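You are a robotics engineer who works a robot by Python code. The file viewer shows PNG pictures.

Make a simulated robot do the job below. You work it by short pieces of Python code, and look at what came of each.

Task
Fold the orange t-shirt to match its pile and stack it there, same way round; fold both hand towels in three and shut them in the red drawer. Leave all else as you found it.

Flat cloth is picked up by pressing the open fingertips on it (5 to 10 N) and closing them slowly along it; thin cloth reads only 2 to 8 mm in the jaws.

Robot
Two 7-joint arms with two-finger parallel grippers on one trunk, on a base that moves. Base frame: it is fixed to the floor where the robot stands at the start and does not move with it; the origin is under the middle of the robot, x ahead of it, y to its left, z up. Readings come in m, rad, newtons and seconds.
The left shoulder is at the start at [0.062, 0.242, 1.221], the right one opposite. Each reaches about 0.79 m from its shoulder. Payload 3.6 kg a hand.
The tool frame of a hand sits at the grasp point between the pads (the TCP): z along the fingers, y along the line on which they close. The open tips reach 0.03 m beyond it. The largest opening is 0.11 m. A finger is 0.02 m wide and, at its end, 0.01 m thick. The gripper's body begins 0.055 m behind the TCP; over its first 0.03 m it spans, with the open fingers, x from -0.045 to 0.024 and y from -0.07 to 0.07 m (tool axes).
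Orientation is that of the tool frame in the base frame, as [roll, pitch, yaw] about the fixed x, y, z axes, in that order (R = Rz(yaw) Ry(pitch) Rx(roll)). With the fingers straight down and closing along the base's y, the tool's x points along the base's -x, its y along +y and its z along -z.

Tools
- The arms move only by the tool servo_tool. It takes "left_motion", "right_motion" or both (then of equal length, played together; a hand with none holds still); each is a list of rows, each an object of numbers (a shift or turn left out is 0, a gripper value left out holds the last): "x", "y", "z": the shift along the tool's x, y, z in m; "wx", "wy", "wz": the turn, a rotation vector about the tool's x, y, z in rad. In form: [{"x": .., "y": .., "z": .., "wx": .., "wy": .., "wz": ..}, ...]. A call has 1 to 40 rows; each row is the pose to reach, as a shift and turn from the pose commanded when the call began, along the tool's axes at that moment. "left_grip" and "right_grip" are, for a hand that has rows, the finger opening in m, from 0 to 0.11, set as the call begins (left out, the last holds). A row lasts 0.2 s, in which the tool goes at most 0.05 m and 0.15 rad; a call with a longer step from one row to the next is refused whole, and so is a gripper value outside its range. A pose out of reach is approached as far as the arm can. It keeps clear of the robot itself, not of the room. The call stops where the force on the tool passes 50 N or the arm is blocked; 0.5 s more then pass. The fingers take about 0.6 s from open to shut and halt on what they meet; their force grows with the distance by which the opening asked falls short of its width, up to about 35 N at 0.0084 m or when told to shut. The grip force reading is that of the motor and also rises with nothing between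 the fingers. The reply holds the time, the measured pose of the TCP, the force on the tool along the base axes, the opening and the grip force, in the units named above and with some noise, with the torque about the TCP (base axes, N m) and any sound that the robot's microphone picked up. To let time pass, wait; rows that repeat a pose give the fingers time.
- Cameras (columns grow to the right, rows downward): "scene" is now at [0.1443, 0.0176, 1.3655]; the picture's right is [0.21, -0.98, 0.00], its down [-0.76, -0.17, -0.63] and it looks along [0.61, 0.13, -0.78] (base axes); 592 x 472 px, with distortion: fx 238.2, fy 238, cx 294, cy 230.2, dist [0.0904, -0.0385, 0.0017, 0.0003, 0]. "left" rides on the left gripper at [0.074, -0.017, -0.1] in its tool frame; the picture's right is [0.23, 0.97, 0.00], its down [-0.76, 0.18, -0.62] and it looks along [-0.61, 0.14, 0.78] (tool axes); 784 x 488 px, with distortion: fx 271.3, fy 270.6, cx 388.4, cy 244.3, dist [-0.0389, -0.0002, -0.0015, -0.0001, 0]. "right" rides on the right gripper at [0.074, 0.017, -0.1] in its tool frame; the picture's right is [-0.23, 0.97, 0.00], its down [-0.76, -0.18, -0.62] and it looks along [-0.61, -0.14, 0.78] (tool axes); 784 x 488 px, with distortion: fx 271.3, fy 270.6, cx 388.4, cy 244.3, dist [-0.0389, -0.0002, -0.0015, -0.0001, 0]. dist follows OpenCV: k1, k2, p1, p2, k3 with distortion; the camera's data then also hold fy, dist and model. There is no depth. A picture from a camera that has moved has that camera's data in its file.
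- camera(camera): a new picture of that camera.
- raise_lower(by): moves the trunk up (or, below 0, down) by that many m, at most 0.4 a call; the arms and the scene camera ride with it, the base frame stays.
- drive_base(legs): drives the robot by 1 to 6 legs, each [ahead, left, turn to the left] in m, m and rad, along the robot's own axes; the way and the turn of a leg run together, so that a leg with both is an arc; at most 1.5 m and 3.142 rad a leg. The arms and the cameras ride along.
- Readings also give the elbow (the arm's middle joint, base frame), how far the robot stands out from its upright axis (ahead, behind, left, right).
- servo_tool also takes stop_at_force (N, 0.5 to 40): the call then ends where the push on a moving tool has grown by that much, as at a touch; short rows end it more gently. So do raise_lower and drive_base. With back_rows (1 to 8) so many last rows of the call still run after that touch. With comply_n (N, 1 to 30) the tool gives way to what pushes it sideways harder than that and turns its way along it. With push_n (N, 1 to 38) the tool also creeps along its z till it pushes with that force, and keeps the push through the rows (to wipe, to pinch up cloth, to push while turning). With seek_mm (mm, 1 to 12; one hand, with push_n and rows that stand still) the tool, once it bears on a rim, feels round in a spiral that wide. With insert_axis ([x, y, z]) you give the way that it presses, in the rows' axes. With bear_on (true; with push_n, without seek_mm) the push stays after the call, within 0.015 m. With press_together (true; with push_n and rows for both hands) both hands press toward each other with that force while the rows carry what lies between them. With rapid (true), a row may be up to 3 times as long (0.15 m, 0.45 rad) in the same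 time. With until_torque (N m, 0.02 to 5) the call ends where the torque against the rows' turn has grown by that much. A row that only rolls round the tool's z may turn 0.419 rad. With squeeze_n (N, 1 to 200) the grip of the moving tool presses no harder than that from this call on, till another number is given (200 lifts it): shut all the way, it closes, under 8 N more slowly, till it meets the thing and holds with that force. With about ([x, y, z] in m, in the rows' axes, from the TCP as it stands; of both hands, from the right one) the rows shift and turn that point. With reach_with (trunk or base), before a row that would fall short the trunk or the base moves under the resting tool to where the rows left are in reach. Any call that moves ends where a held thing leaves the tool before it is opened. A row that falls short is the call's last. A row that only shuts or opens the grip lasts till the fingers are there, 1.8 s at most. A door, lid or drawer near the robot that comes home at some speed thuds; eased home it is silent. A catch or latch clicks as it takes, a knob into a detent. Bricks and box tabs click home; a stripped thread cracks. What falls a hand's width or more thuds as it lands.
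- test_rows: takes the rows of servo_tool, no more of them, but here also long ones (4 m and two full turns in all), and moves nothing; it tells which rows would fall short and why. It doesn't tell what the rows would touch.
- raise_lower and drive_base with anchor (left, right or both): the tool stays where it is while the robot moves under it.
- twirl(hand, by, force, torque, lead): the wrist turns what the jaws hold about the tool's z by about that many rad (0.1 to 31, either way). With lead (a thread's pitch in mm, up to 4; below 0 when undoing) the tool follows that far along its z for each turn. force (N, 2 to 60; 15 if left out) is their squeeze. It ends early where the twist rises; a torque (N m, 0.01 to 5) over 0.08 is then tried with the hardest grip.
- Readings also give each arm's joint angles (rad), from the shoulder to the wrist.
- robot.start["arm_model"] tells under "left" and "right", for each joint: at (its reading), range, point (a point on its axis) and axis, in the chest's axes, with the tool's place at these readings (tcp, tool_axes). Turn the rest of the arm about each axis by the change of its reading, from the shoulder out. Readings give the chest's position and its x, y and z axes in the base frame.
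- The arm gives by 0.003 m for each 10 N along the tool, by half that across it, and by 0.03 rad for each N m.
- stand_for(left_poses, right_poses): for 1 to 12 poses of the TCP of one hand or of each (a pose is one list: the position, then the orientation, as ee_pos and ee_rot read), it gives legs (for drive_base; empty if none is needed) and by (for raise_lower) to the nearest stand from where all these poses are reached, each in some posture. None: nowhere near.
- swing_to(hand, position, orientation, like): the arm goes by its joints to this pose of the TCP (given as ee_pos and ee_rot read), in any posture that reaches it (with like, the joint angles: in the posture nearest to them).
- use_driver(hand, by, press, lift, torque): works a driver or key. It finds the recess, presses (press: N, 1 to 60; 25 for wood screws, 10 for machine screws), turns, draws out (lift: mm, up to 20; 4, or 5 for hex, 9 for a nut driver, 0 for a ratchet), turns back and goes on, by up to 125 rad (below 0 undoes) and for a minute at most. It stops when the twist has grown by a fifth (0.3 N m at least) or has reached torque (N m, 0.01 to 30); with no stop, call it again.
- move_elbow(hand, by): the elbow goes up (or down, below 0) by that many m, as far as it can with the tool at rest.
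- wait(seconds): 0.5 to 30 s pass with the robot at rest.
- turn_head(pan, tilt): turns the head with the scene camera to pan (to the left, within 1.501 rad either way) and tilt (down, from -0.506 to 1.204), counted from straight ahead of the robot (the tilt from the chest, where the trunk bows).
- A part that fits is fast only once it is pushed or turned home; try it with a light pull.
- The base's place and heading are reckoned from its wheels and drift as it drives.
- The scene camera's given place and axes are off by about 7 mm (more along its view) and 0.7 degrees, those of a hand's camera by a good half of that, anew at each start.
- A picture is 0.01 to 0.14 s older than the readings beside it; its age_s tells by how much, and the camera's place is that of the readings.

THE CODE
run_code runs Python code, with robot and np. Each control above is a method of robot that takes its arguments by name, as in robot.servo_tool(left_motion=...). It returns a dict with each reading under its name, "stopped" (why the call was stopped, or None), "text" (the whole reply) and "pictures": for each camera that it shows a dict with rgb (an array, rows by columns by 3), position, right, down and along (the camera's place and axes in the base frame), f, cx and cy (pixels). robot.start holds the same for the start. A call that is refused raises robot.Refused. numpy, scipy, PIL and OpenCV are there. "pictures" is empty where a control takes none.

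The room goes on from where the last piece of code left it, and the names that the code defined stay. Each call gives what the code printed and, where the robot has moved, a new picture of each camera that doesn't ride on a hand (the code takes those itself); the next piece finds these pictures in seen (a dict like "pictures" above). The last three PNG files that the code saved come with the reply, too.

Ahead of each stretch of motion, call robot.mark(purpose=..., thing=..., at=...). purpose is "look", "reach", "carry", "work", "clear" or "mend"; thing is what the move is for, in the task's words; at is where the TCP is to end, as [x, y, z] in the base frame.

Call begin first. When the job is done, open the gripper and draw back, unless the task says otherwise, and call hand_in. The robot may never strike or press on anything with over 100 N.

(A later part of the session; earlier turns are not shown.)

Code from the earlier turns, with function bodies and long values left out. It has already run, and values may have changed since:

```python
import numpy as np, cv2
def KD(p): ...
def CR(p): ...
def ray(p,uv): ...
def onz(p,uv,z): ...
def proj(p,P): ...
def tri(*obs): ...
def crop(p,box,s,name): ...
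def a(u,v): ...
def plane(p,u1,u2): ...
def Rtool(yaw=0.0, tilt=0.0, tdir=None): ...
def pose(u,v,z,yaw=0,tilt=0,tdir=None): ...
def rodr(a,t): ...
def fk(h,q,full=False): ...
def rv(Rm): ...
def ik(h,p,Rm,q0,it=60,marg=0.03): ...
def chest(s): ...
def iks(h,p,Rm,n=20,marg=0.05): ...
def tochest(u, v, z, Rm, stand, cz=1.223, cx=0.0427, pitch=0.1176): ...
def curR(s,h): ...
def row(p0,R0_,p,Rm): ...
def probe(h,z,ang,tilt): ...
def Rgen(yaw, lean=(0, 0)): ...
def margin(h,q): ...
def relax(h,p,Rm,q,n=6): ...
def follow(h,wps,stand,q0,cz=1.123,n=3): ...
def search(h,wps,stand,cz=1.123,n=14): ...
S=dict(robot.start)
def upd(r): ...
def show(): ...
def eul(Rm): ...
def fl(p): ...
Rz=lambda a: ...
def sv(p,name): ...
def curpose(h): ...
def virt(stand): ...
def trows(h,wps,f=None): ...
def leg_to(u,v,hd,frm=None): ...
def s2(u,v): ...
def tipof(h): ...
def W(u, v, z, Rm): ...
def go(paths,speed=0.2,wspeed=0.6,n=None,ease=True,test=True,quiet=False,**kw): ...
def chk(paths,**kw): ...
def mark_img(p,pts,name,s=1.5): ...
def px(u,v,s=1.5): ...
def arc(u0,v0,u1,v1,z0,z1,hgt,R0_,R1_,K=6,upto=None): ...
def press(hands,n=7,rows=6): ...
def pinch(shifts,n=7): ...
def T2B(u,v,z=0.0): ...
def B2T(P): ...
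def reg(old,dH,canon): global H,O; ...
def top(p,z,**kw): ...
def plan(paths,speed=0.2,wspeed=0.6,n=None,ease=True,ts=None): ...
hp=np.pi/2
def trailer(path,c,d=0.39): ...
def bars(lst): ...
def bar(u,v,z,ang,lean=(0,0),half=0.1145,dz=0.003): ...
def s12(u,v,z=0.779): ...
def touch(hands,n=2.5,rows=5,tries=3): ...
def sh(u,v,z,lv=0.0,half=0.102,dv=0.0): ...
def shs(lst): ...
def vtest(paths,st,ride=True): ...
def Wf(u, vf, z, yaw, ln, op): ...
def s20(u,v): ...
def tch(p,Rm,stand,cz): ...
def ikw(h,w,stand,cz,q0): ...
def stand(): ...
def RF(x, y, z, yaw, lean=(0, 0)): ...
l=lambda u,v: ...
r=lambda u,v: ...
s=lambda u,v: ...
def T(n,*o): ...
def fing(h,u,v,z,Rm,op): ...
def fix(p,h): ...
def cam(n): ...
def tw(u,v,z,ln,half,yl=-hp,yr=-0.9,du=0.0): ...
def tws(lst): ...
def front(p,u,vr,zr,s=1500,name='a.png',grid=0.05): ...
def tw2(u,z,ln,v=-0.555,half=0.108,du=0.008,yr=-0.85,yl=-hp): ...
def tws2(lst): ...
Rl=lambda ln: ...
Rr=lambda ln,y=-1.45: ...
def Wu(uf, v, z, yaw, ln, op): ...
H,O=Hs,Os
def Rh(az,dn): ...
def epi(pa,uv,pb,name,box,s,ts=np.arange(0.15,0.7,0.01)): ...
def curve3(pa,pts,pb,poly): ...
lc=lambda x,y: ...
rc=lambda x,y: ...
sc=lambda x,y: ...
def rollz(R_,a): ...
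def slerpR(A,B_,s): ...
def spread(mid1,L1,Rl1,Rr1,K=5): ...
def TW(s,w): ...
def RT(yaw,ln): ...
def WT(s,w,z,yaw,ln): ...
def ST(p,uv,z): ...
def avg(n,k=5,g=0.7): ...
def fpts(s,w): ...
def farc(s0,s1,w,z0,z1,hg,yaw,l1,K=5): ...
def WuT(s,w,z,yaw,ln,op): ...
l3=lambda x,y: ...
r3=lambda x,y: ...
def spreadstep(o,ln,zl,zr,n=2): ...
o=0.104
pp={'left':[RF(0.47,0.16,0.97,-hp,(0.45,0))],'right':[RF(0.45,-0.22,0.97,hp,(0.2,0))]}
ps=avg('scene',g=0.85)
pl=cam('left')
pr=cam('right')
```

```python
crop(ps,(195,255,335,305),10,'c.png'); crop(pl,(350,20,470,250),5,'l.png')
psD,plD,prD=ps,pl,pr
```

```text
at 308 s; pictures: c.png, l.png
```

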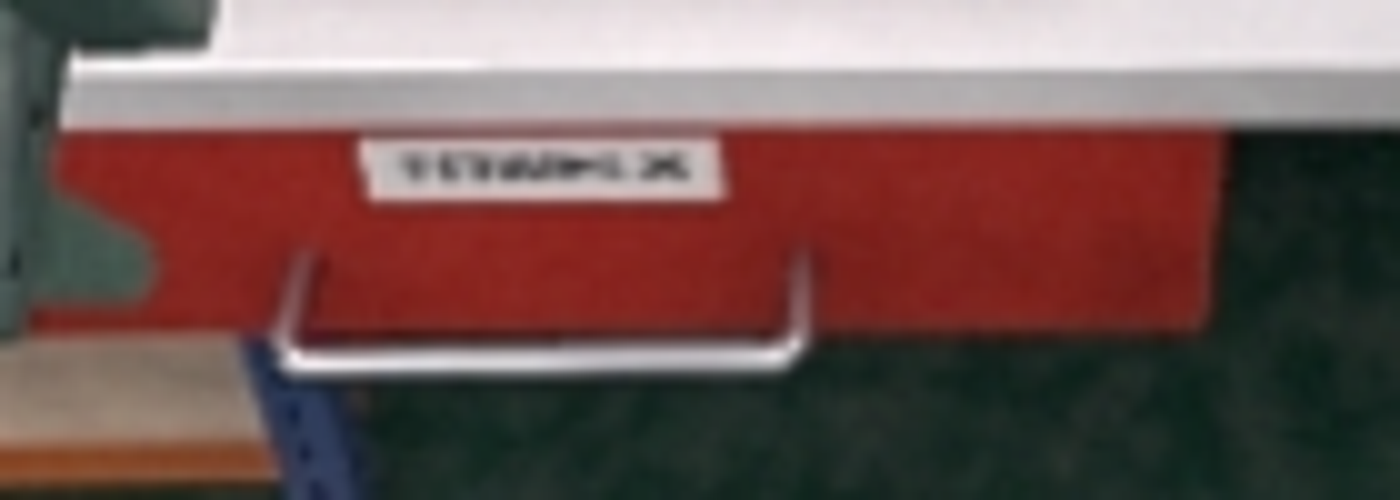

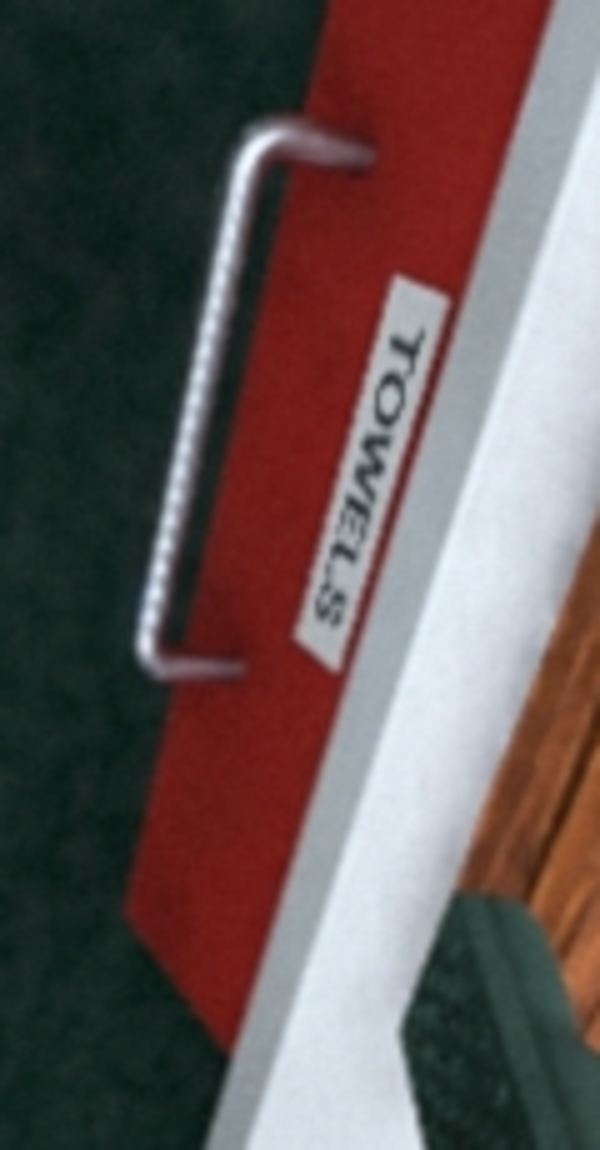

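```python
sc=lambda x,y:(195+(x+.5)/10-.5,255+(y+.5)/10-.5); lc=lambda x,y:(350+(x+.5)/5-.5,20+(y+.5)/5-.5)
hL=T('bar L',(ps,sc(283,362)),(pl,lc(255,128)))
hR=T('bar R',(ps,sc(800,356)),(pl,lc(146,668)))
T('foot L',(ps,sc(306,255)),(pl,lc(368,156))); T('foot R',(ps,sc(802,255)),(pl,lc(240,668)))
T('front BR',(ps,sc(1206,332)),(pl,lc(126,912)))
T('label BL',(ps,sc(369,202)),(pl,lc(397,274))); T('label BR',(ps,sc(728,199)),(pl,lc(294,638)))
T('front BR r',(ps,sc(1206,332)),(pr,(332,189)))
```

```text
bar L [0.6983 0.2614 0.673 ] [0.0031, 0.0031]
bar R [0.7033 0.1023 0.6665] [0.0027, 0.0027]
foot L [0.7356 0.2621 0.6757] [0.0037, 0.0037]
foot R [0.7415 0.1039 0.6664] [0.003, 0.003]
front BR [ 0.7467 -0.0314  0.6164] [0.0031, 0.0031]
label BL [0.7375 0.2376 0.7014] [0.0026, 0.0026]
label BR [0.7429 0.1262 0.6933] [0.0033, 0.0033]
front BR r [ 0.7686 -0.033   0.6019] [0.0066, 0.0066]
at 308 s; pictures: none, as the robot has not moved
```

```python
hb=np.array([0.7005,0.182,0.670]); RD=Rgen(-hp,(0.92,0)); zD=(Rz(-H)@RD)[:,2]
gp=hb+0.019*zD
chk({'left':[W(0.58,0.185,0.80,Rgen(-hp,(0.8,0))),W(*(gp-0.06*zD),RD),W(*gp,RD),W(*(gp-[0.2,0,0]),RD),W(*(gp-[0.34,0,0]),RD)]},speed=0.25)
robot.mark(purpose='reach',thing='red drawer',at=fl(W(*gp,RD)[0]))
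go({'left':[W(0.58,0.185,0.80,Rgen(-hp,(0.8,0))),W(*(gp-0.06*zD),RD)]},speed=0.2,left_grip=0.036)
pl=cam('left'); mark_img(pl,[hb,hL,hR],'l.png',s=2); ps=cam('scene')
```

```text
23 every row is in reach
t 310.4 stop None stand [0.079 0.039] -0.003 chest [0.1239, 0.1061, 1.1516] pitch 0.181
  left [0.6428 0.1813 0.7129] F [-0.3, 0.6, -0.4] open 0.0359 0.0 q [ 1.09  0.51 -1.72  1.55  0.24 -1.24  0.53] elb [0.39 0.41 0.97]
  right [ 0.5218 -0.1831  0.9996] F [-0.2, -0.3, -0.2] open 0.0596 0.1 q [ 1.72  0.97 -1.4   2.2   2.12 -1.99  0.3 ] elb [ 0.36 -0.44  1.15]
  >> ["left joints allow a turn about the tool's z of: [4.189, -4.014]"]
  tips [0.6667 0.1815 0.6947] [ 0.5276 -0.183   0.9702]
at 310 s; pictures: scene, l.png
```

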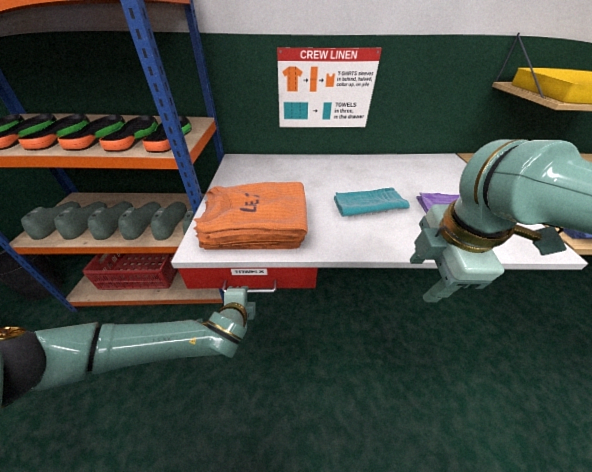

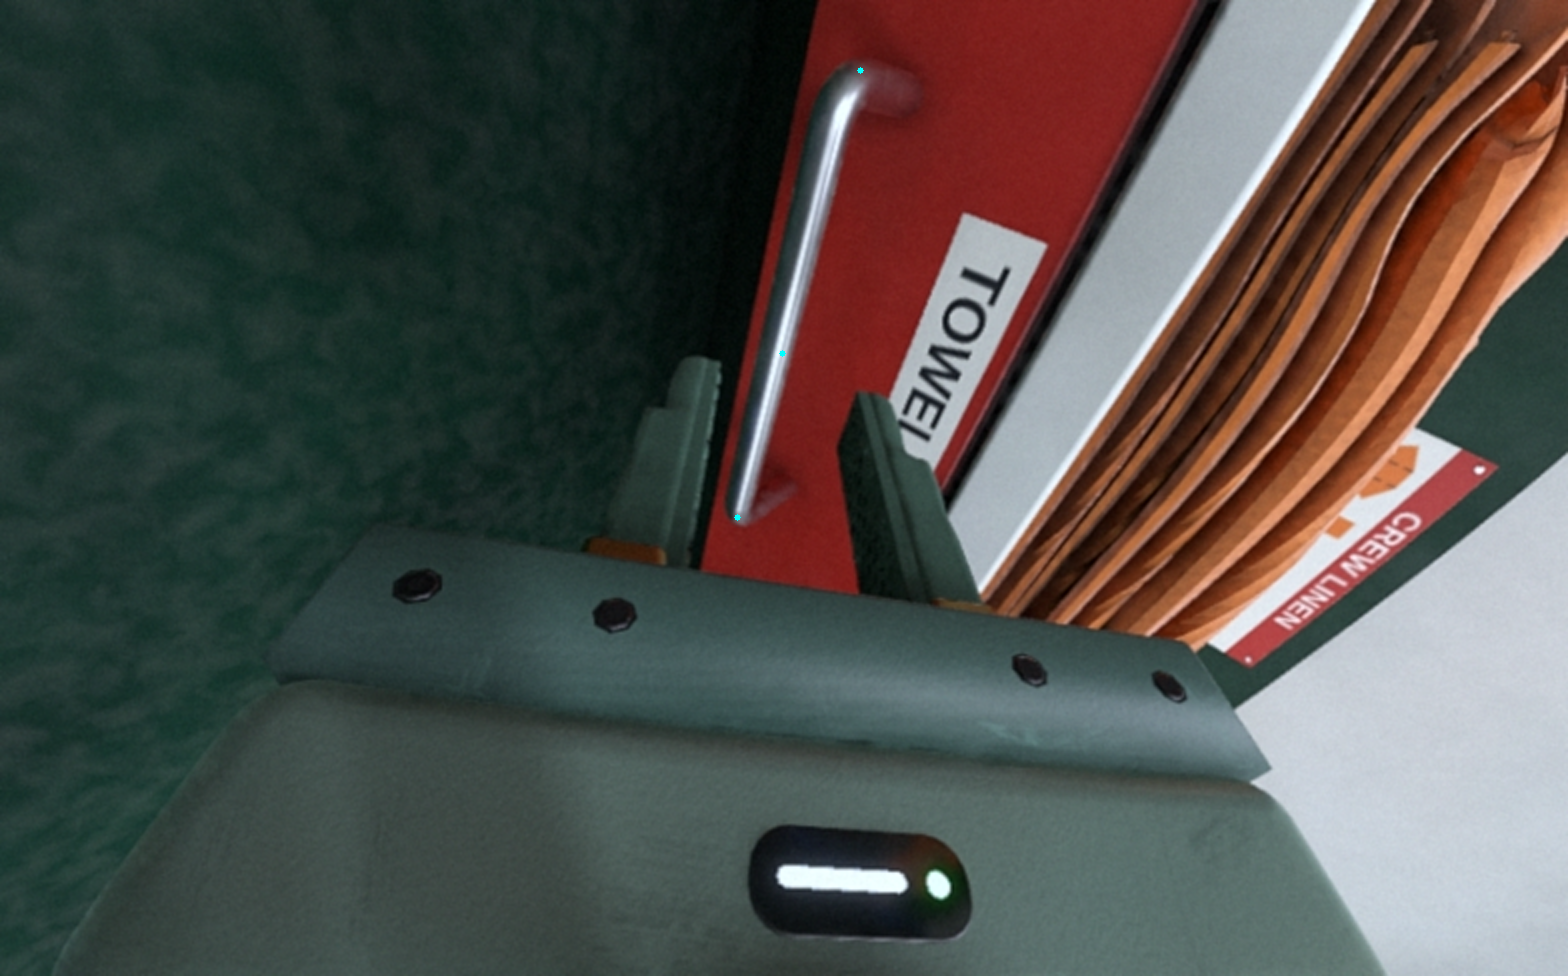

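```python
a=T('label BL',(plD,lc(397,274)),(pl,(962/2,213/2))); b=T('label TL',(plD,lc(451,297)),(pl,(1048/2,244/2)))
T('foot L',(plD,lc(362,156)),(pl,(900/2,92/2)))
# bar as the cut of two view planes
def plane(p,a_,b_):
    d=ray(p,[a_,b_]); n=np.cross(d[0],d[1]); n/=np.linalg.norm(n); return n,n@np.array(p['position'])
n1,c1_=plane(plD,lc(238,195),lc(153,610)); n2,c2_=plane(pl,(822/2,150/2),(746/2,480/2))
ev=Rz(H)@np.array([0,1.,0])
for v in (0.13,0.182,0.23):
    X=np.linalg.solve(np.array([n1,n2,ev]),[c1_,c2_,ev@T2B(0.7,v,0.67)]); print(B2T(X).round(4))
p_,R_=curpose('left'); X=np.linalg.solve(np.array([n1,n2,ev]),[c1_,c2_,ev@T2B(0.7,0.182,0.67)]); print(R_.T@(X-p_))
```

```text
label BL [0.7357 0.2365 0.6993] [0.0016, 0.0016]
label TL [0.7362 0.2366 0.727 ] [0.0015, 0.0015]
foot L [0.735  0.2613 0.667 ] [0.0013, 0.0013]
[0.6958 0.13   0.6712]
[0.696  0.182  0.6703]
[0.6961 0.23   0.6696]
[ 0.0003 -0.0015  0.0681]
at 310 s; pictures: none, as the robot has not moved
```

```python
upd(robot.servo_tool(left_motion=[dict(z=0.016,y=-0.001),dict(z=0.04,y=-0.0015),dict(z=0.055,y=-0.0015)]))
upd(robot.servo_tool(left_motion=[dict(z=0)],left_grip=0.0,squeeze_n=200)); show()
t0=tipof('left'); Rg=curpose('left')[1]; print(t0)
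assert S['left_opening']>0.004
robot.mark(purpose='work',thing='red drawer',at=fl(W(*(t0-[0.3,0,0]),Rg)[0]))
go({'left':[W(*(t0-[0.18,0,0]),Rg)]},speed=0.08,comply_n=6)
print(S['text'][-300:])
ps=cam('scene'); pl=cam('left'); sv(pl,'l.png')
```

```text
t 312.0 stop None stand [0.079 0.039] -0.003 chest [0.124, 0.1061, 1.1515] pitch 0.181
  left [0.6869 0.1817 0.6789] F [-0.5, 0.5, -0.4] open 0.0117 35.1 q [ 1.09  0.39 -1.74  1.23  0.17 -1.    0.49] elb [0.4  0.37 0.96]
  right [ 0.5218 -0.1832  0.9994] F [-0.1, 0.0, -0.2] open 0.0596 0.0 q [ 1.72  0.97 -1.4   2.2   2.12 -1.99  0.3 ] elb [ 0.36 -0.44  1.15]
  >> ["left joints allow a turn about the tool's z of: [4.014, -4.014]"]
[0.7108 0.1816 0.6607]
t 314.8 stop None stand [0.079 0.039] -0.003 chest [0.1246, 0.106, 1.1516] pitch 0.182
  left [0.5107 0.1802 0.6788] F [9.7, -4.0, -0.7] open 0.0117 34.8 q [ 0.76  0.61 -1.66  1.81  0.01 -1.5   0.66] elb [0.31 0.44 0.92]
  right [ 0.5225 -0.1835  0.999 ] F [0.3, 0.2, -0.3] open 0.0596 0.1 q [ 1.72  0.97 -1.4   2.2   2.12 -1.99  0.3 ] elb [ 0.36 -0.44  1.15]
  >> ["left joints allow a turn about the tool's z of: [4.363, -3.84]"]
  tips [0.5346 0.1801 0.6607] [ 0.5284 -0.1834  0.9696]
63, -3.84]
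trunk travel left (down, up): [-0.265, 0.498]
robot x, y, heading: [0.0617, 0.0898, 0.204]
stands out: [0.49, 0.32, 0.46, 0.55]
chest position: [0.1246, 0.106, 1.1516]
chest axes: [[0.9631, 0.1982, -0.1821], [-0.2015, 0.9795, 0.0005], [0.1785, 0.0362, 0.9833]]
head pan, tilt: [0.0, 0.719]
at 315 s; pictures: scene, l.png
```

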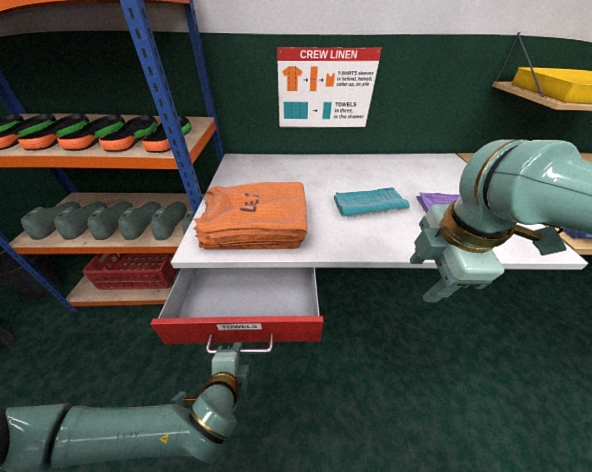

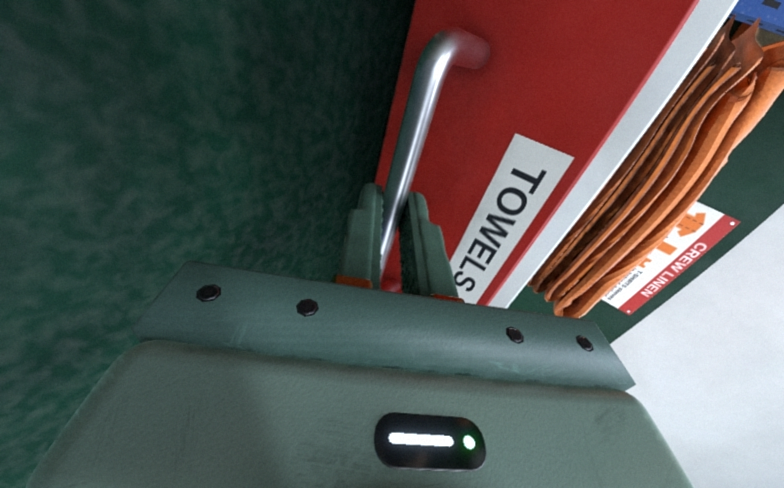

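```python
crop(ps,(140,255,340,355),7,'c.png')
t1=tipof('left'); Rg=curpose('left')[1]
go({'left':[W(*(t1-[0.15,0.004,0]),Rg)]},n=6,ease=False,stop_at_force=12,comply_n=5)
print(t0-tipof('left'))
ps=cam('scene'); crop(ps,(100,255,360,440),5,'d.png')
```

```text
t 321.2 stop None stand [0.079 0.039] -0.003 chest [0.1239, 0.1063, 1.1513] pitch 0.182
  left [0.3612 0.1788 0.6798] F [8.0, 6.9, 1.3] open 0.0117 35.0 q [ 0.4   0.65 -1.68  2.   -0.22 -1.79  0.78] elb [0.22 0.45 0.89]
  right [ 0.5221 -0.1829  0.9993] F [0.3, 0.2, -0.3] open 0.0596 0.1 q [ 1.72  0.97 -1.4   2.2   2.12 -1.99  0.3 ] elb [ 0.36 -0.44  1.15]
  >> ["left joints allow a turn about the tool's z of: [4.712, -3.84]"]
  tips [0.3853 0.179  0.6619] [ 0.528  -0.1829  0.9699]
[ 0.3255  0.0026 -0.0013]
at 321 s; pictures: scene, c.png, d.png
```

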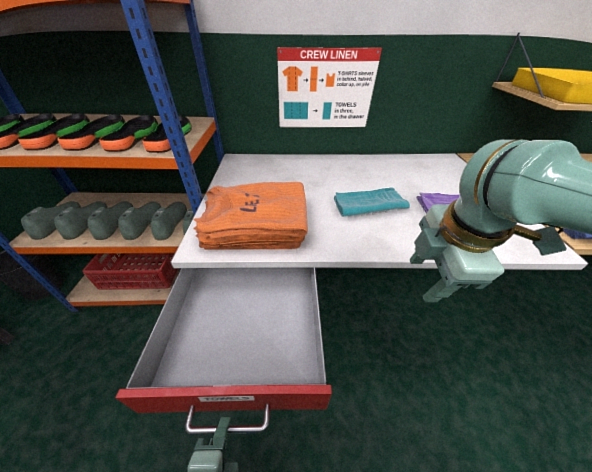

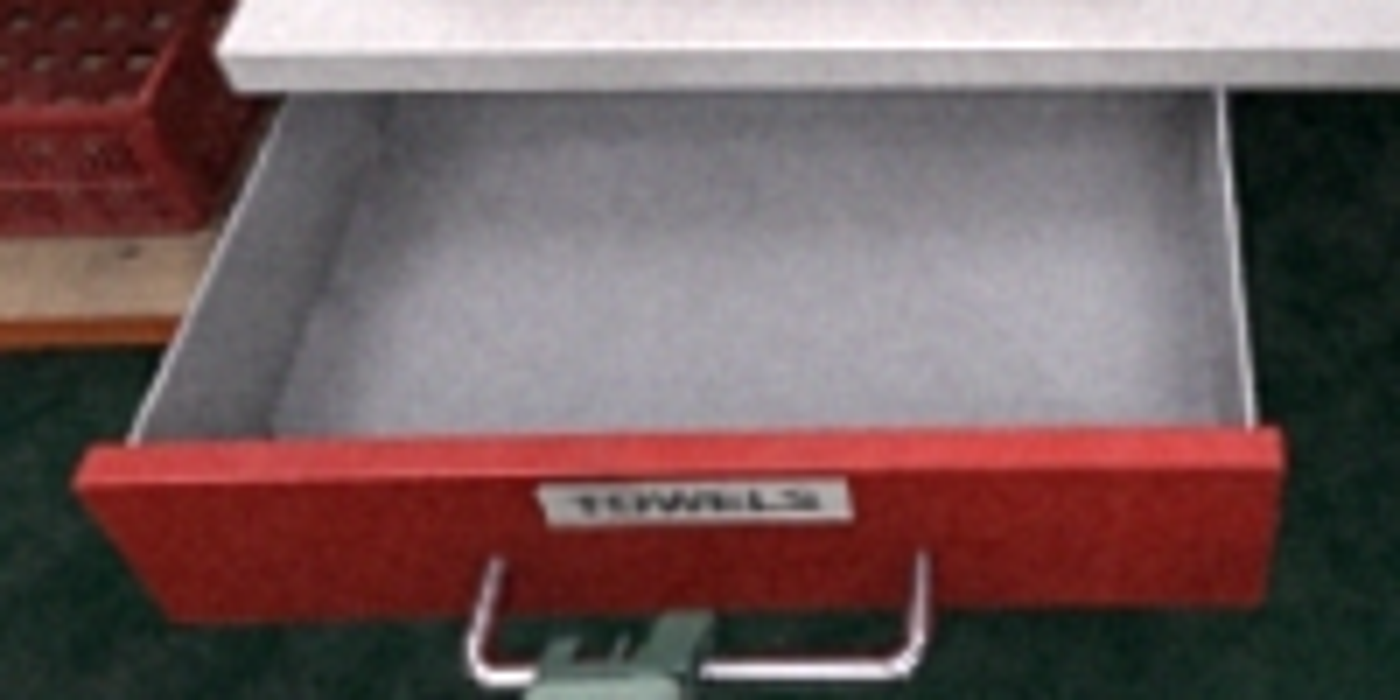

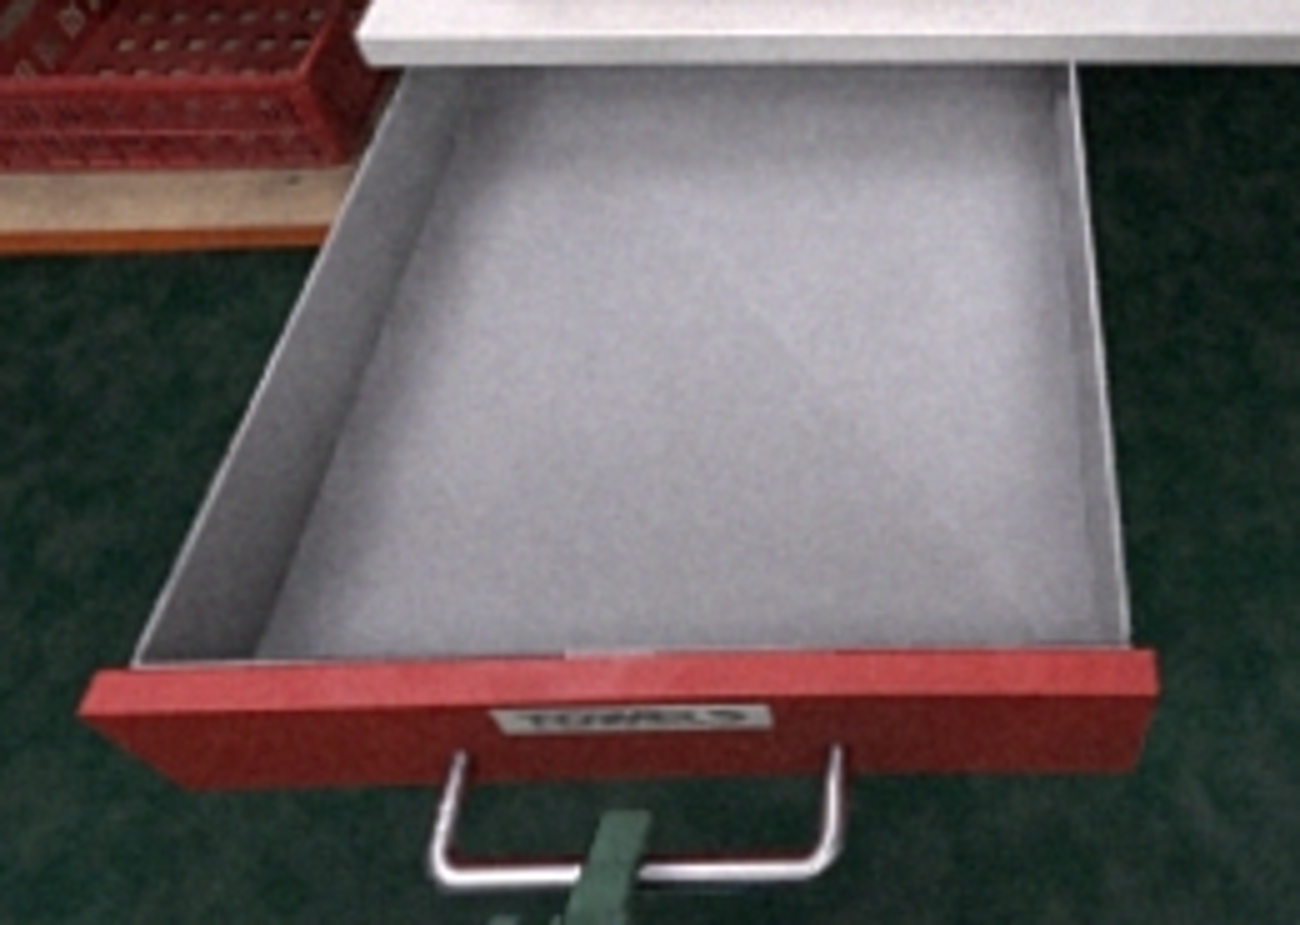

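```python
ps=cam('scene'); top(ps,0.735,ur=(0.3,0.8),vr=(-0.1,0.5),s=1600,grid=0.05,name='a.png')
t2=tipof('left'); Rg=curpose('left')[1]; print(t2)
pp={'left':[W(*(t2-0.045*zD),Rg),W(0.36,0.18,0.80,Rgen(-hp,(0.75,0))),RF(0.50,0.105,0.90,-hp,(0.1,0))],
    'right':[RF(0.46,-0.2,0.96,hp,(0.2,0)),RF(0.48,-0.16,0.94,hp,(0.15,0)),RF(0.50,-0.105,0.90,hp,(0.1,0))]}
chk(pp,speed=0.2)
def placeT(u,vc,z,half=0.095,ln=0.0): return {'left':[W(u,vc+half,z,Rgen(-hp,(ln,0)))],'right':[W(u,vc-half,z,Rgen(hp,(ln,0)))]}
robot.mark(purpose='clear',thing='red drawer',at=fl(pp['left'][-1][0]))
upd(robot.servo_tool(left_motion=[dict(z=0)],left_grip=0.034)); 
go(pp,speed=0.2,right_grip=0.07)
for u in (0.65,0.51):
    a=placeT(u,0.18,0.8); b=placeT(u,0.18,0.63); print(u,vtest({h:a[h]+b[h] for h in a},(0.09,0.18,0.0)))
psO=cam('scene'); plO=cam('left'); prO=cam('right'); sv(plO,'l.png'); sv(prO,'r.png')
```

```text
[0.3853 0.179  0.6619]
12 left hand would fall short: row 3, 4, 5, 6, 7, 8, 9, 10, 11, 12 (row 3: the arm would meet the robot's body; short by 0.013 m and 0.017 rad; another posture of the arm reaches the last pose; with reach_with the robot looks for a place from which the rows are in reach)
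Traceback (most recent call last):
  File "code150", line 9, in <module>
    go(pp,speed=0.2,right_grip=0.07)
    ~~^^^^^^^^^^^^^^^^^^^^^^^^^^^^^^
  File "code23", line 38, in go
    if 'every row is in reach' not in t: raise RuntimeError(t)
                                         ^^^^^^^^^^^^^^^^^^^^^
RuntimeError: left hand would fall short: row 3, 4, 5, 6, 7, 8, 9, 10, 11, 12 (row 3: the arm would meet the robot's body; short by 0.012 m and 0.017 rad; another posture of the arm reaches the last pose; with reach_with the robot looks for a place from which the rows are in reach)
at 322 s; pictures: scene, a.png
```

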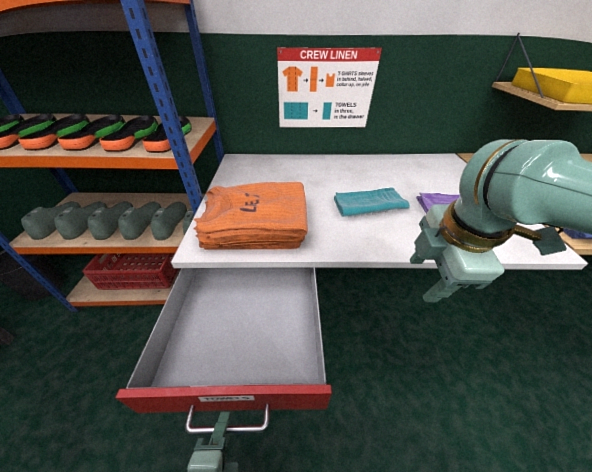

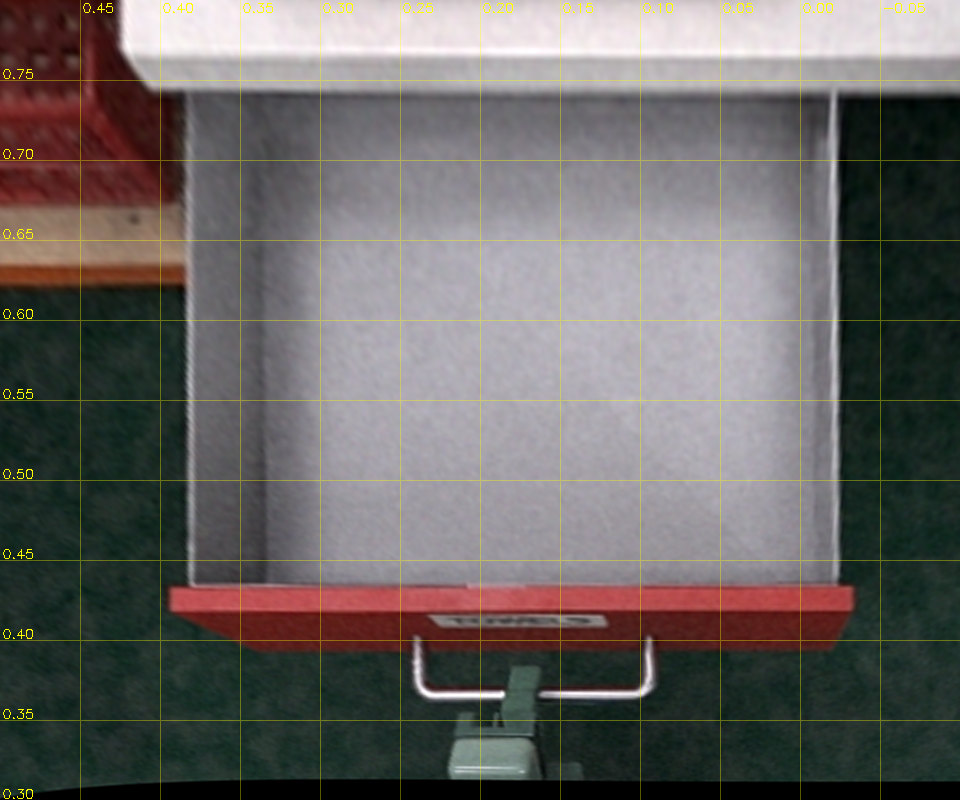

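```python
pp={'left':[W(0.362,0.182,0.684,Rgen(-hp,(0.8,0))),W(0.375,0.19,0.76,Rgen(-hp,(0.5,0))),W(0.47,0.18,0.86,Rgen(-hp,(0.25,0))),RF(0.50,0.105,0.90,-hp,(0.1,0))],
    'right':[RF(0.455,-0.215,0.968,hp,(0.2,0)),RF(0.465,-0.195,0.955,hp,(0.18,0)),RF(0.485,-0.145,0.925,hp,(0.14,0)),RF(0.50,-0.105,0.90,hp,(0.1,0))]}
chk(pp,speed=0.2)
go(pp,speed=0.2,right_grip=0.066)
for u in (0.65,0.51):
    a=placeT(u,0.18,0.8); b=placeT(u,0.18,0.63); print(u,vtest({h:a[h]+b[h] for h in a},(0.09,0.18,0.0)))
psO=cam('scene'); plO=cam('left'); prO=cam('right'); sv(plO,'l.png'); sv(prO,'r.png')
```

```text
14 left hand would fall short: row 4, 5, 6, 7, 8, 9, 10, 11, 12, 13, 14 (row 4: the arm would meet the robot's body; short by 0.006 m and 0.017 rad; another posture of the arm reaches the last pose; with reach_with the robot looks for a place from which the rows are in reach)
Traceback (most recent call last):
  File "code151", line 4, in <module>
    go(pp,speed=0.2,right_grip=0.066)
    ~~^^^^^^^^^^^^^^^^^^^^^^^^^^^^^^^
  File "code23", line 38, in go
    if 'every row is in reach' not in t: raise RuntimeError(t)
                                         ^^^^^^^^^^^^^^^^^^^^^
RuntimeError: left hand would fall short: row 4, 5, 6, 7, 8, 9, 10, 11, 12, 13, 14 (row 4: the arm would meet the robot's body; short by 0.006 m and 0.017 rad; another posture of the arm reaches the last pose; with reach_with the robot looks for a place from which the rows are in reach)
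at 322 s; pictures: scene
```

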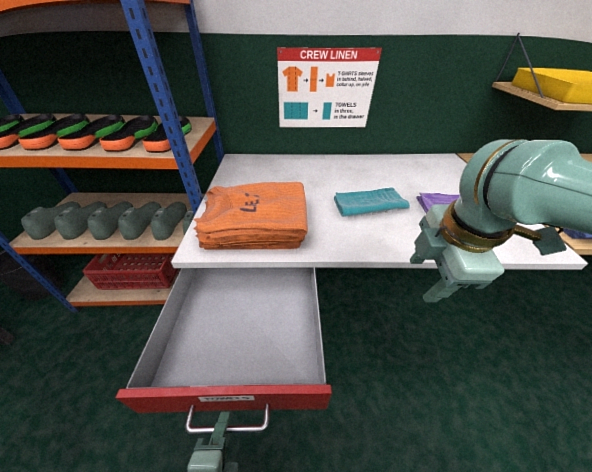

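```python
cands={
 'a':[(0.362,0.19,0.684,0.75),(0.378,0.215,0.73,0.35),(0.40,0.22,0.78,0.15),(0.49,0.19,0.87,0.1)],
 'b':[(0.362,0.205,0.684,0.8),(0.372,0.26,0.73,0.5),(0.40,0.28,0.78,0.3),(0.49,0.22,0.87,0.15)],
 'c':[(0.366,0.195,0.686,0.7),(0.378,0.24,0.73,0.3),(0.41,0.26,0.78,0.1),(0.50,0.21,0.87,0.1)]}
for k,c in cands.items():
    pL=[W(u,v,z,Rgen(-hp,(l,0))) for u,v,z,l in c]+[RF(0.50,0.105,0.90,-hp,(0.1,0))]
    print(k,end=' '); chk({'left':pL},speed=0.2)
```

```text
a 16 every row is in reach
b 15 left hand would fall short: row 6, 7, 8, 9, 10 (row 6: joint 4 at its end (1 is at the shoulder); short by 0.013 m and 0.052 rad; another posture of the arm reaches the last pose; with reach_with the robot looks for a place from which the rows are in reach)
c 17 every row is in reach
at 322 s; pictures: scene
```

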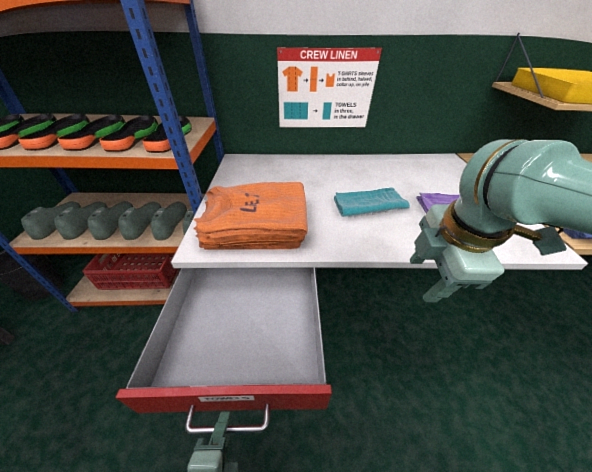

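```python
c=[(0.362,0.19,0.684,0.75),(0.374,0.215,0.733,0.35),(0.40,0.22,0.785,0.15),(0.49,0.19,0.87,0.1)]
pp={'left':[W(u,v,z,Rgen(-hp,(l,0))) for u,v,z,l in c]+[RF(0.52,0.10,0.90,-hp,(0.05,0))],'right':[RF(0.52,-0.10,0.90,hp,(0.05,0))]}
go(pp,speed=0.2,right_grip=0.066)
for u in (0.65,0.51):
    a=placeT(u,0.18,0.8); b=placeT(u,0.18,0.63); print(u,vtest({h:a[h]+b[h] for h in a},(0.09,0.18,0.0)))
psO=cam('scene'); plO=cam('left'); prO=cam('right'); sv(plO,'l.png'); sv(prO,'r.png')
```

```text
t 326.1 stop None stand [0.079 0.039] -0.003 chest [0.1235, 0.1061, 1.1521] pitch 0.181
  left [0.5965 0.1364 0.9254] F [-0.1, 0.1, 0.0] open 0.0337 0.0 q [ 1.34  0.38 -1.11  1.64  2.04 -2.35  0.4 ] elb [0.44 0.38 1.04]
  right [ 0.5974 -0.0614  0.9299] F [0.1, 0.0, 0.0] open 0.0658 0.0 q [ 1.61  0.47 -1.48  1.66  2.03 -1.94  0.24] elb [ 0.45 -0.32  1.11]
  >> ["left joints allow a turn about the tool's z of: [3.665, -2.793]", "right joints allow a turn about the tool's z of: [3.316, -3.665]"]
  tips [0.5976 0.1362 0.8954] [ 0.599  -0.0615  0.8999]
0.65 every row is in reach
0.51 every row is in reach
at 326 s; pictures: scene, l.png, r.png
```

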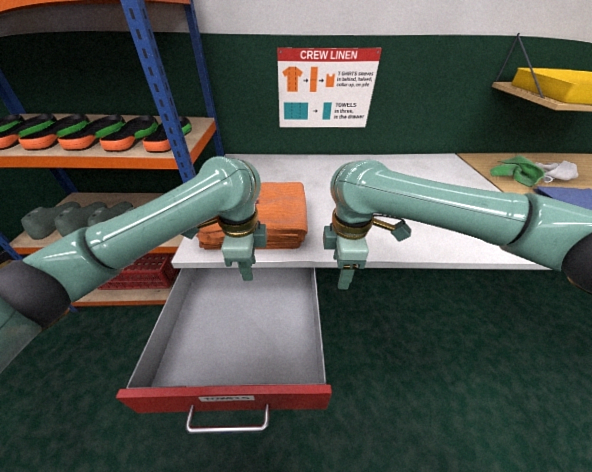

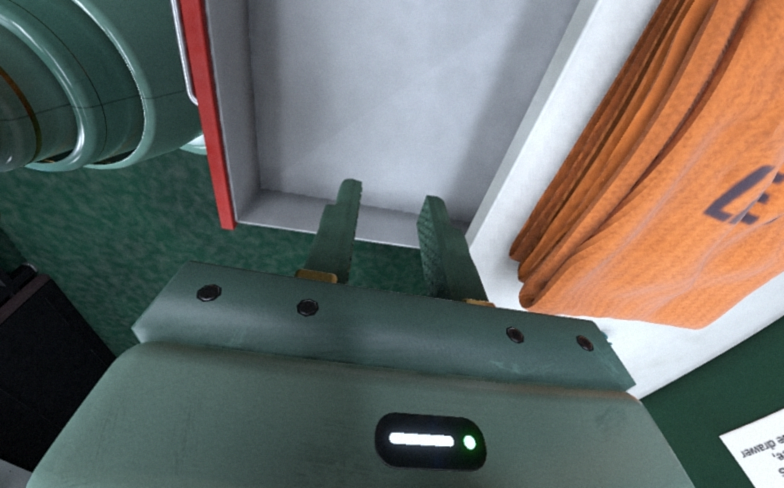

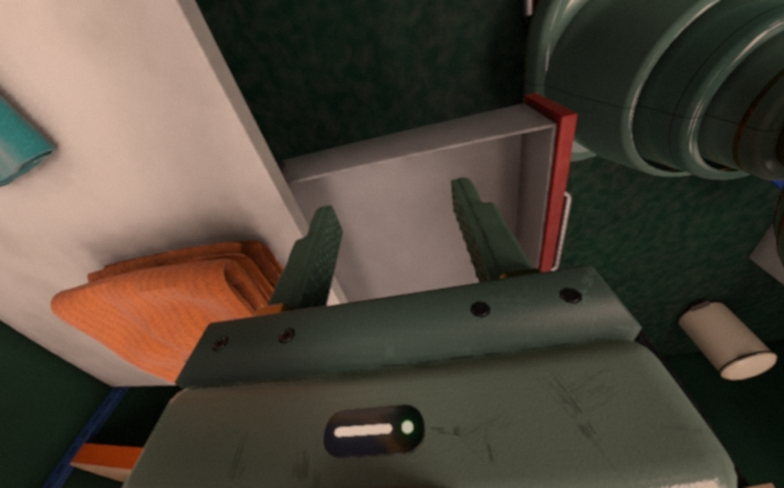

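```python
print(T('front top R outer',(plO,(222,228)),(prO,(577,114))), T('side top',(plO,(237,222)),(prO,(555,126))))
for z in (0.615,0.625,0.635): print(B2T(onz(plO,[(261,188)],z)[0]).round(3))
x,y,th=S['robot x, y, heading']
l1=leg_to(0.11,-0.34,0.0); Pm=T2B(0.11,-0.34)
l2=leg_to(0.495,-0.355,0.188,frm=(Pm[0],Pm[1],H)); print(l1,l2)
robot.mark(purpose='reach',thing='teal hand towel',at=fl(T2B(1.025,-0.157,0.81)))
upd(robot.drive_base(legs=[l1,l2])); show(); print(tipof('left'),tipof('right'))
ps=cam('scene'); pl=cam('left'); pr=cam('right')
top(ps,0.78,ur=(0.68,1.25),vr=(-0.85,0.1),s=1500,grid=0.05,name='a.png'); sv(pl,'l.png'); sv(pr,'r.png')
```

```text
front top R outer [ 0.4195 -0.0343  0.7274] [0.0042, 0.0042]
side top [ 0.4378 -0.0247  0.7222] [0.0042, 0.0042]
[ 0.4195 -0.0343  0.7274] [ 0.4378 -0.0247  0.7222]
[ 0.43  -0.032  0.615]
[ 0.433 -0.026  0.625]
[ 0.437 -0.02   0.635]
[0.03153141152216611, -0.37942800990836334, 0.0030000000000000304] [0.3824553781299431, -0.05114579395311462, 0.188]
t 334.4 stop None stand [ 0.5   -0.349] 0.206 chest [0.6168, -0.1763, 1.152] pitch 0.181
  left [ 0.9919 -0.1499  0.9257] F [-0.2, -0.1, -0.2] open 0.0337 0.1 q [ 1.34  0.38 -1.11  1.64  2.04 -2.35  0.41] elb [0.79 0.05 1.04]
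  right [ 1.0332 -0.3442  0.9302] F [0.2, 0.0, -0.2] open 0.0658 0.0 q [ 1.61  0.47 -1.48  1.66  2.03 -1.94  0.25] elb [ 0.94 -0.62  1.11]
[ 0.9931 -0.1498  0.8957] [ 1.0349 -0.3439  0.9002]
at 334 s; pictures: scene, a.png, l.png, r.png
```

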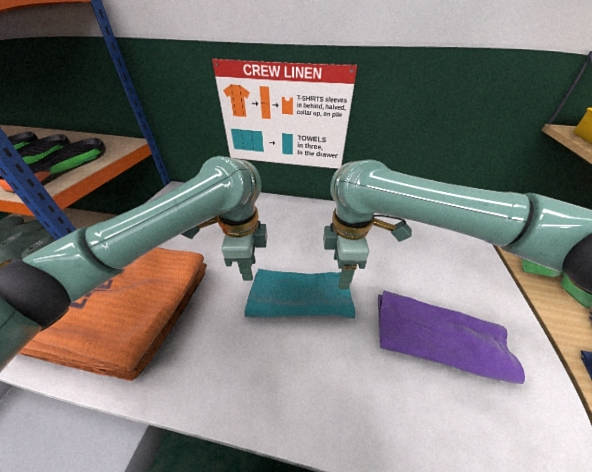

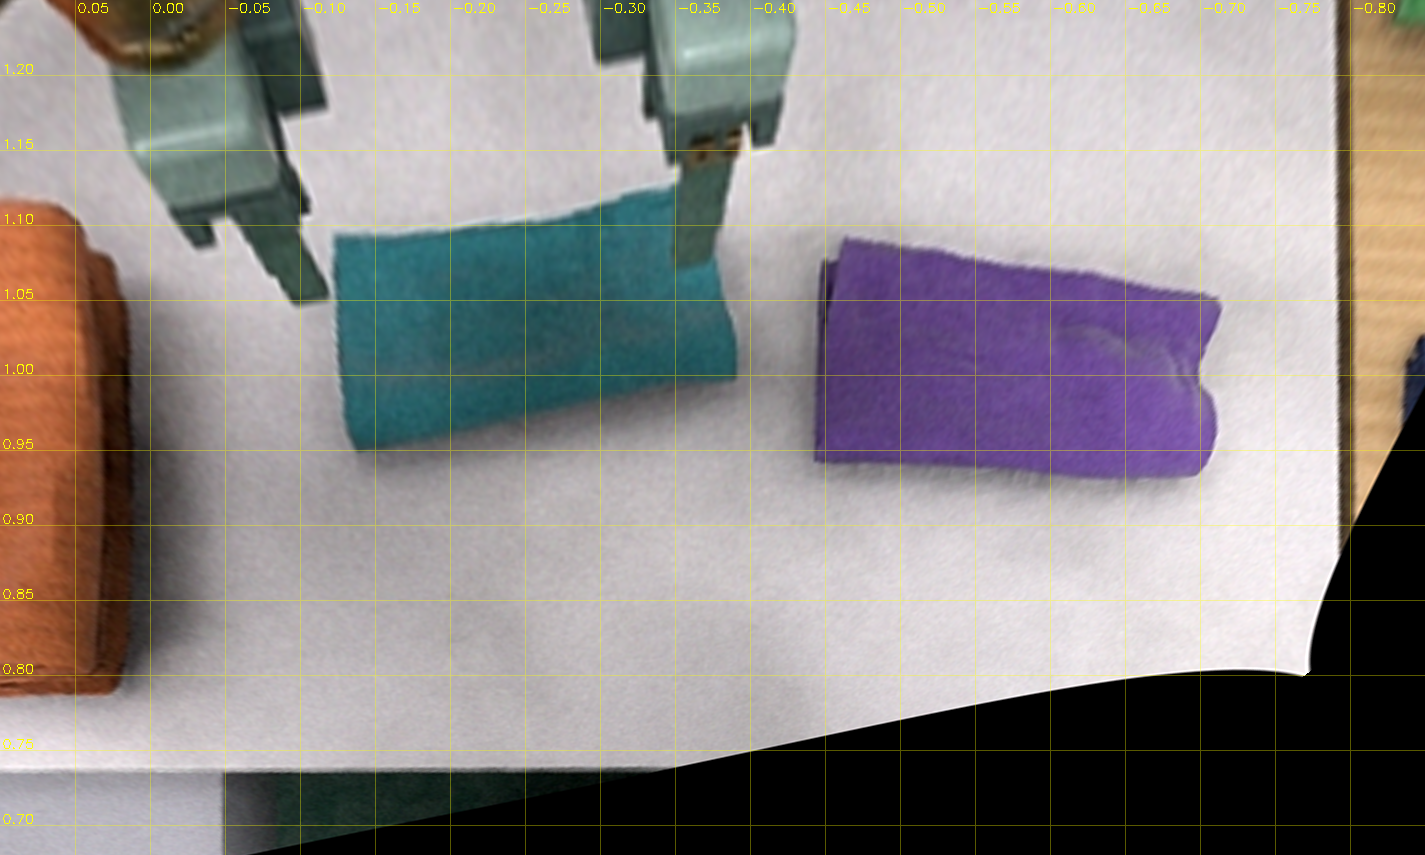

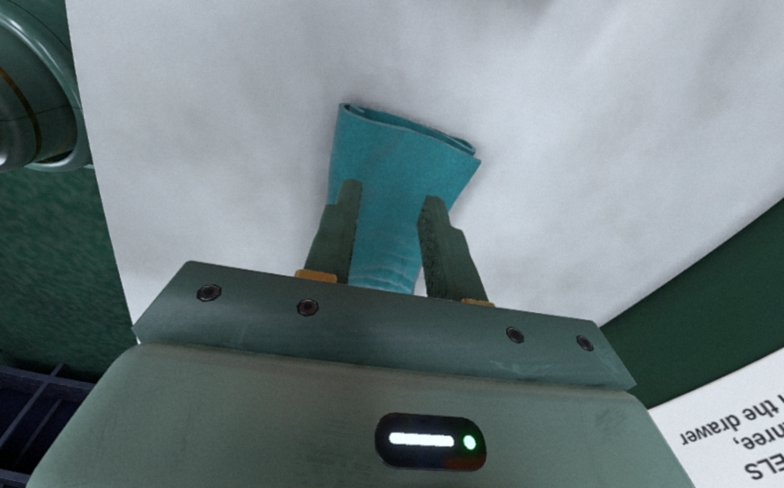

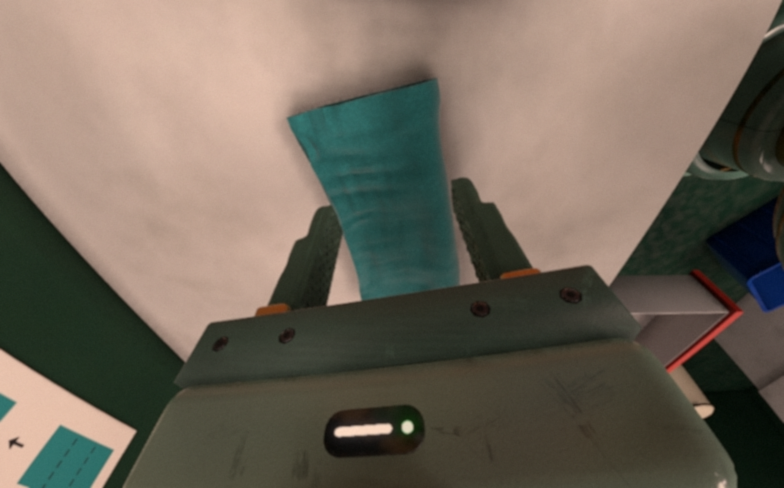

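```python
def P3(p,uv,z): return B2T(onz(p,[uv],z)[0])[:2]
nl,fl_=P3(pl,(339,105),0.779),P3(pl,(481,160),0.781); nr,fr=P3(pr,(437,79),0.786),P3(pr,(288,118),0.786)
print(nl,fl_,nr,fr)
mL,mR=(nl+fl_)/2,(nr+fr)/2; wv=(mR-mL)/np.linalg.norm(mR-mL); print(np.linalg.norm(mR-mL))
aT=np.arctan2(wv[0],-wv[1]); eT=np.array([np.cos(aT),np.sin(aT)]); wT=wv; oT=mL; print(aT)
LT=np.linalg.norm(mR-mL); wa,wb=0.032,LT-0.038
pp={'left':[WT(0,wa,0.82,-hp,0),WT(0,wa,0.787,-hp,0)],'right':[WT(0,wb,0.826,hp,0),WT(0,wb,0.793,hp,0)]}
robot.mark(purpose='reach',thing='teal hand towel',at=fl(pp['left'][-1][0]))
go(pp,speed=0.12,left_grip=0.066,right_grip=0.066,quiet=True)
press(['left','right'],n=7)
pl=cam('left'); pr=cam('right'); crop(pl,(150,30,650,330),2,'l0.png')
robot.mark(purpose='work',thing='teal hand towel',at=fl(S['left_ee_pos']))
upd(robot.servo_tool(left_motion=[{'z':0}]*7,right_motion=[{'z':0}]*7,left_grip=0.0,right_grip=0.0,push_n=7,squeeze_n=12)); show(); print(tipof('left'),tipof('right'))
pl=cam('left'); pr=cam('right'); crop(pl,(200,30,600,330),3,'l.png'); crop(pr,(180,30,580,330),3,'r.png')
```

```text
[ 0.9473 -0.1388] [ 1.0829 -0.1291] [ 1.007  -0.3932] [ 1.1316 -0.3676]
0.2523503835569441
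0.2165329825800876
t 337.3 stop None stand [ 0.5   -0.349] 0.206 chest [0.6158, -0.1766, 1.1529] pitch 0.179
  left [ 1.0222 -0.1652  0.8093] F [0.0, 0.6, 5.6] open 0.0658 0.0 q [ 1.12  0.21 -1.04  1.31  1.6  -2.11  0.04] elb [ 0.78 -0.    0.98]
  right [ 1.0614 -0.3429  0.8153] F [-0.2, -0.6, 5.1] open 0.0656 0.0 q [ 1.38  0.38 -1.46  1.36  1.79 -1.78 -0.05] elb [ 0.93 -0.6   1.04]
  >> ["left joints allow a turn about the tool's z of: [2.967, -2.967]", "right joints allow a turn about the tool's z of: [3.142, -2.967]"]
  tips [ 1.0223 -0.1653  0.7793] [ 1.0614 -0.343   0.7853]
t 343.2 stop None stand [ 0.5   -0.349] 0.206 chest [0.6159, -0.1767, 1.1528] pitch 0.18
  left [ 1.0223 -0.1656  0.8085] F [2.1, 0.2, 7.1] open 0.0145 10.0 q [ 1.12  0.21 -1.04  1.3   1.6  -2.11  0.04] elb [ 0.78 -0.    0.98]
  right [ 1.0618 -0.3428  0.8141] F [1.3, 0.4, 7.1] open 0.0154 10.0 q [ 1.38  0.37 -1.46  1.35  1.79 -1.78 -0.05] elb [ 0.93 -0.6   1.04]
  >> ["left joints allow a turn about the tool's z of: [2.967, -2.967]", "right joints allow a turn about the tool's z of: [3.142, -2.967]"]
[ 1.0223 -0.1656  0.7785] [ 1.0618 -0.3428  0.7841]
at 343 s; pictures: scene, l0.png, l.png, r.png
```

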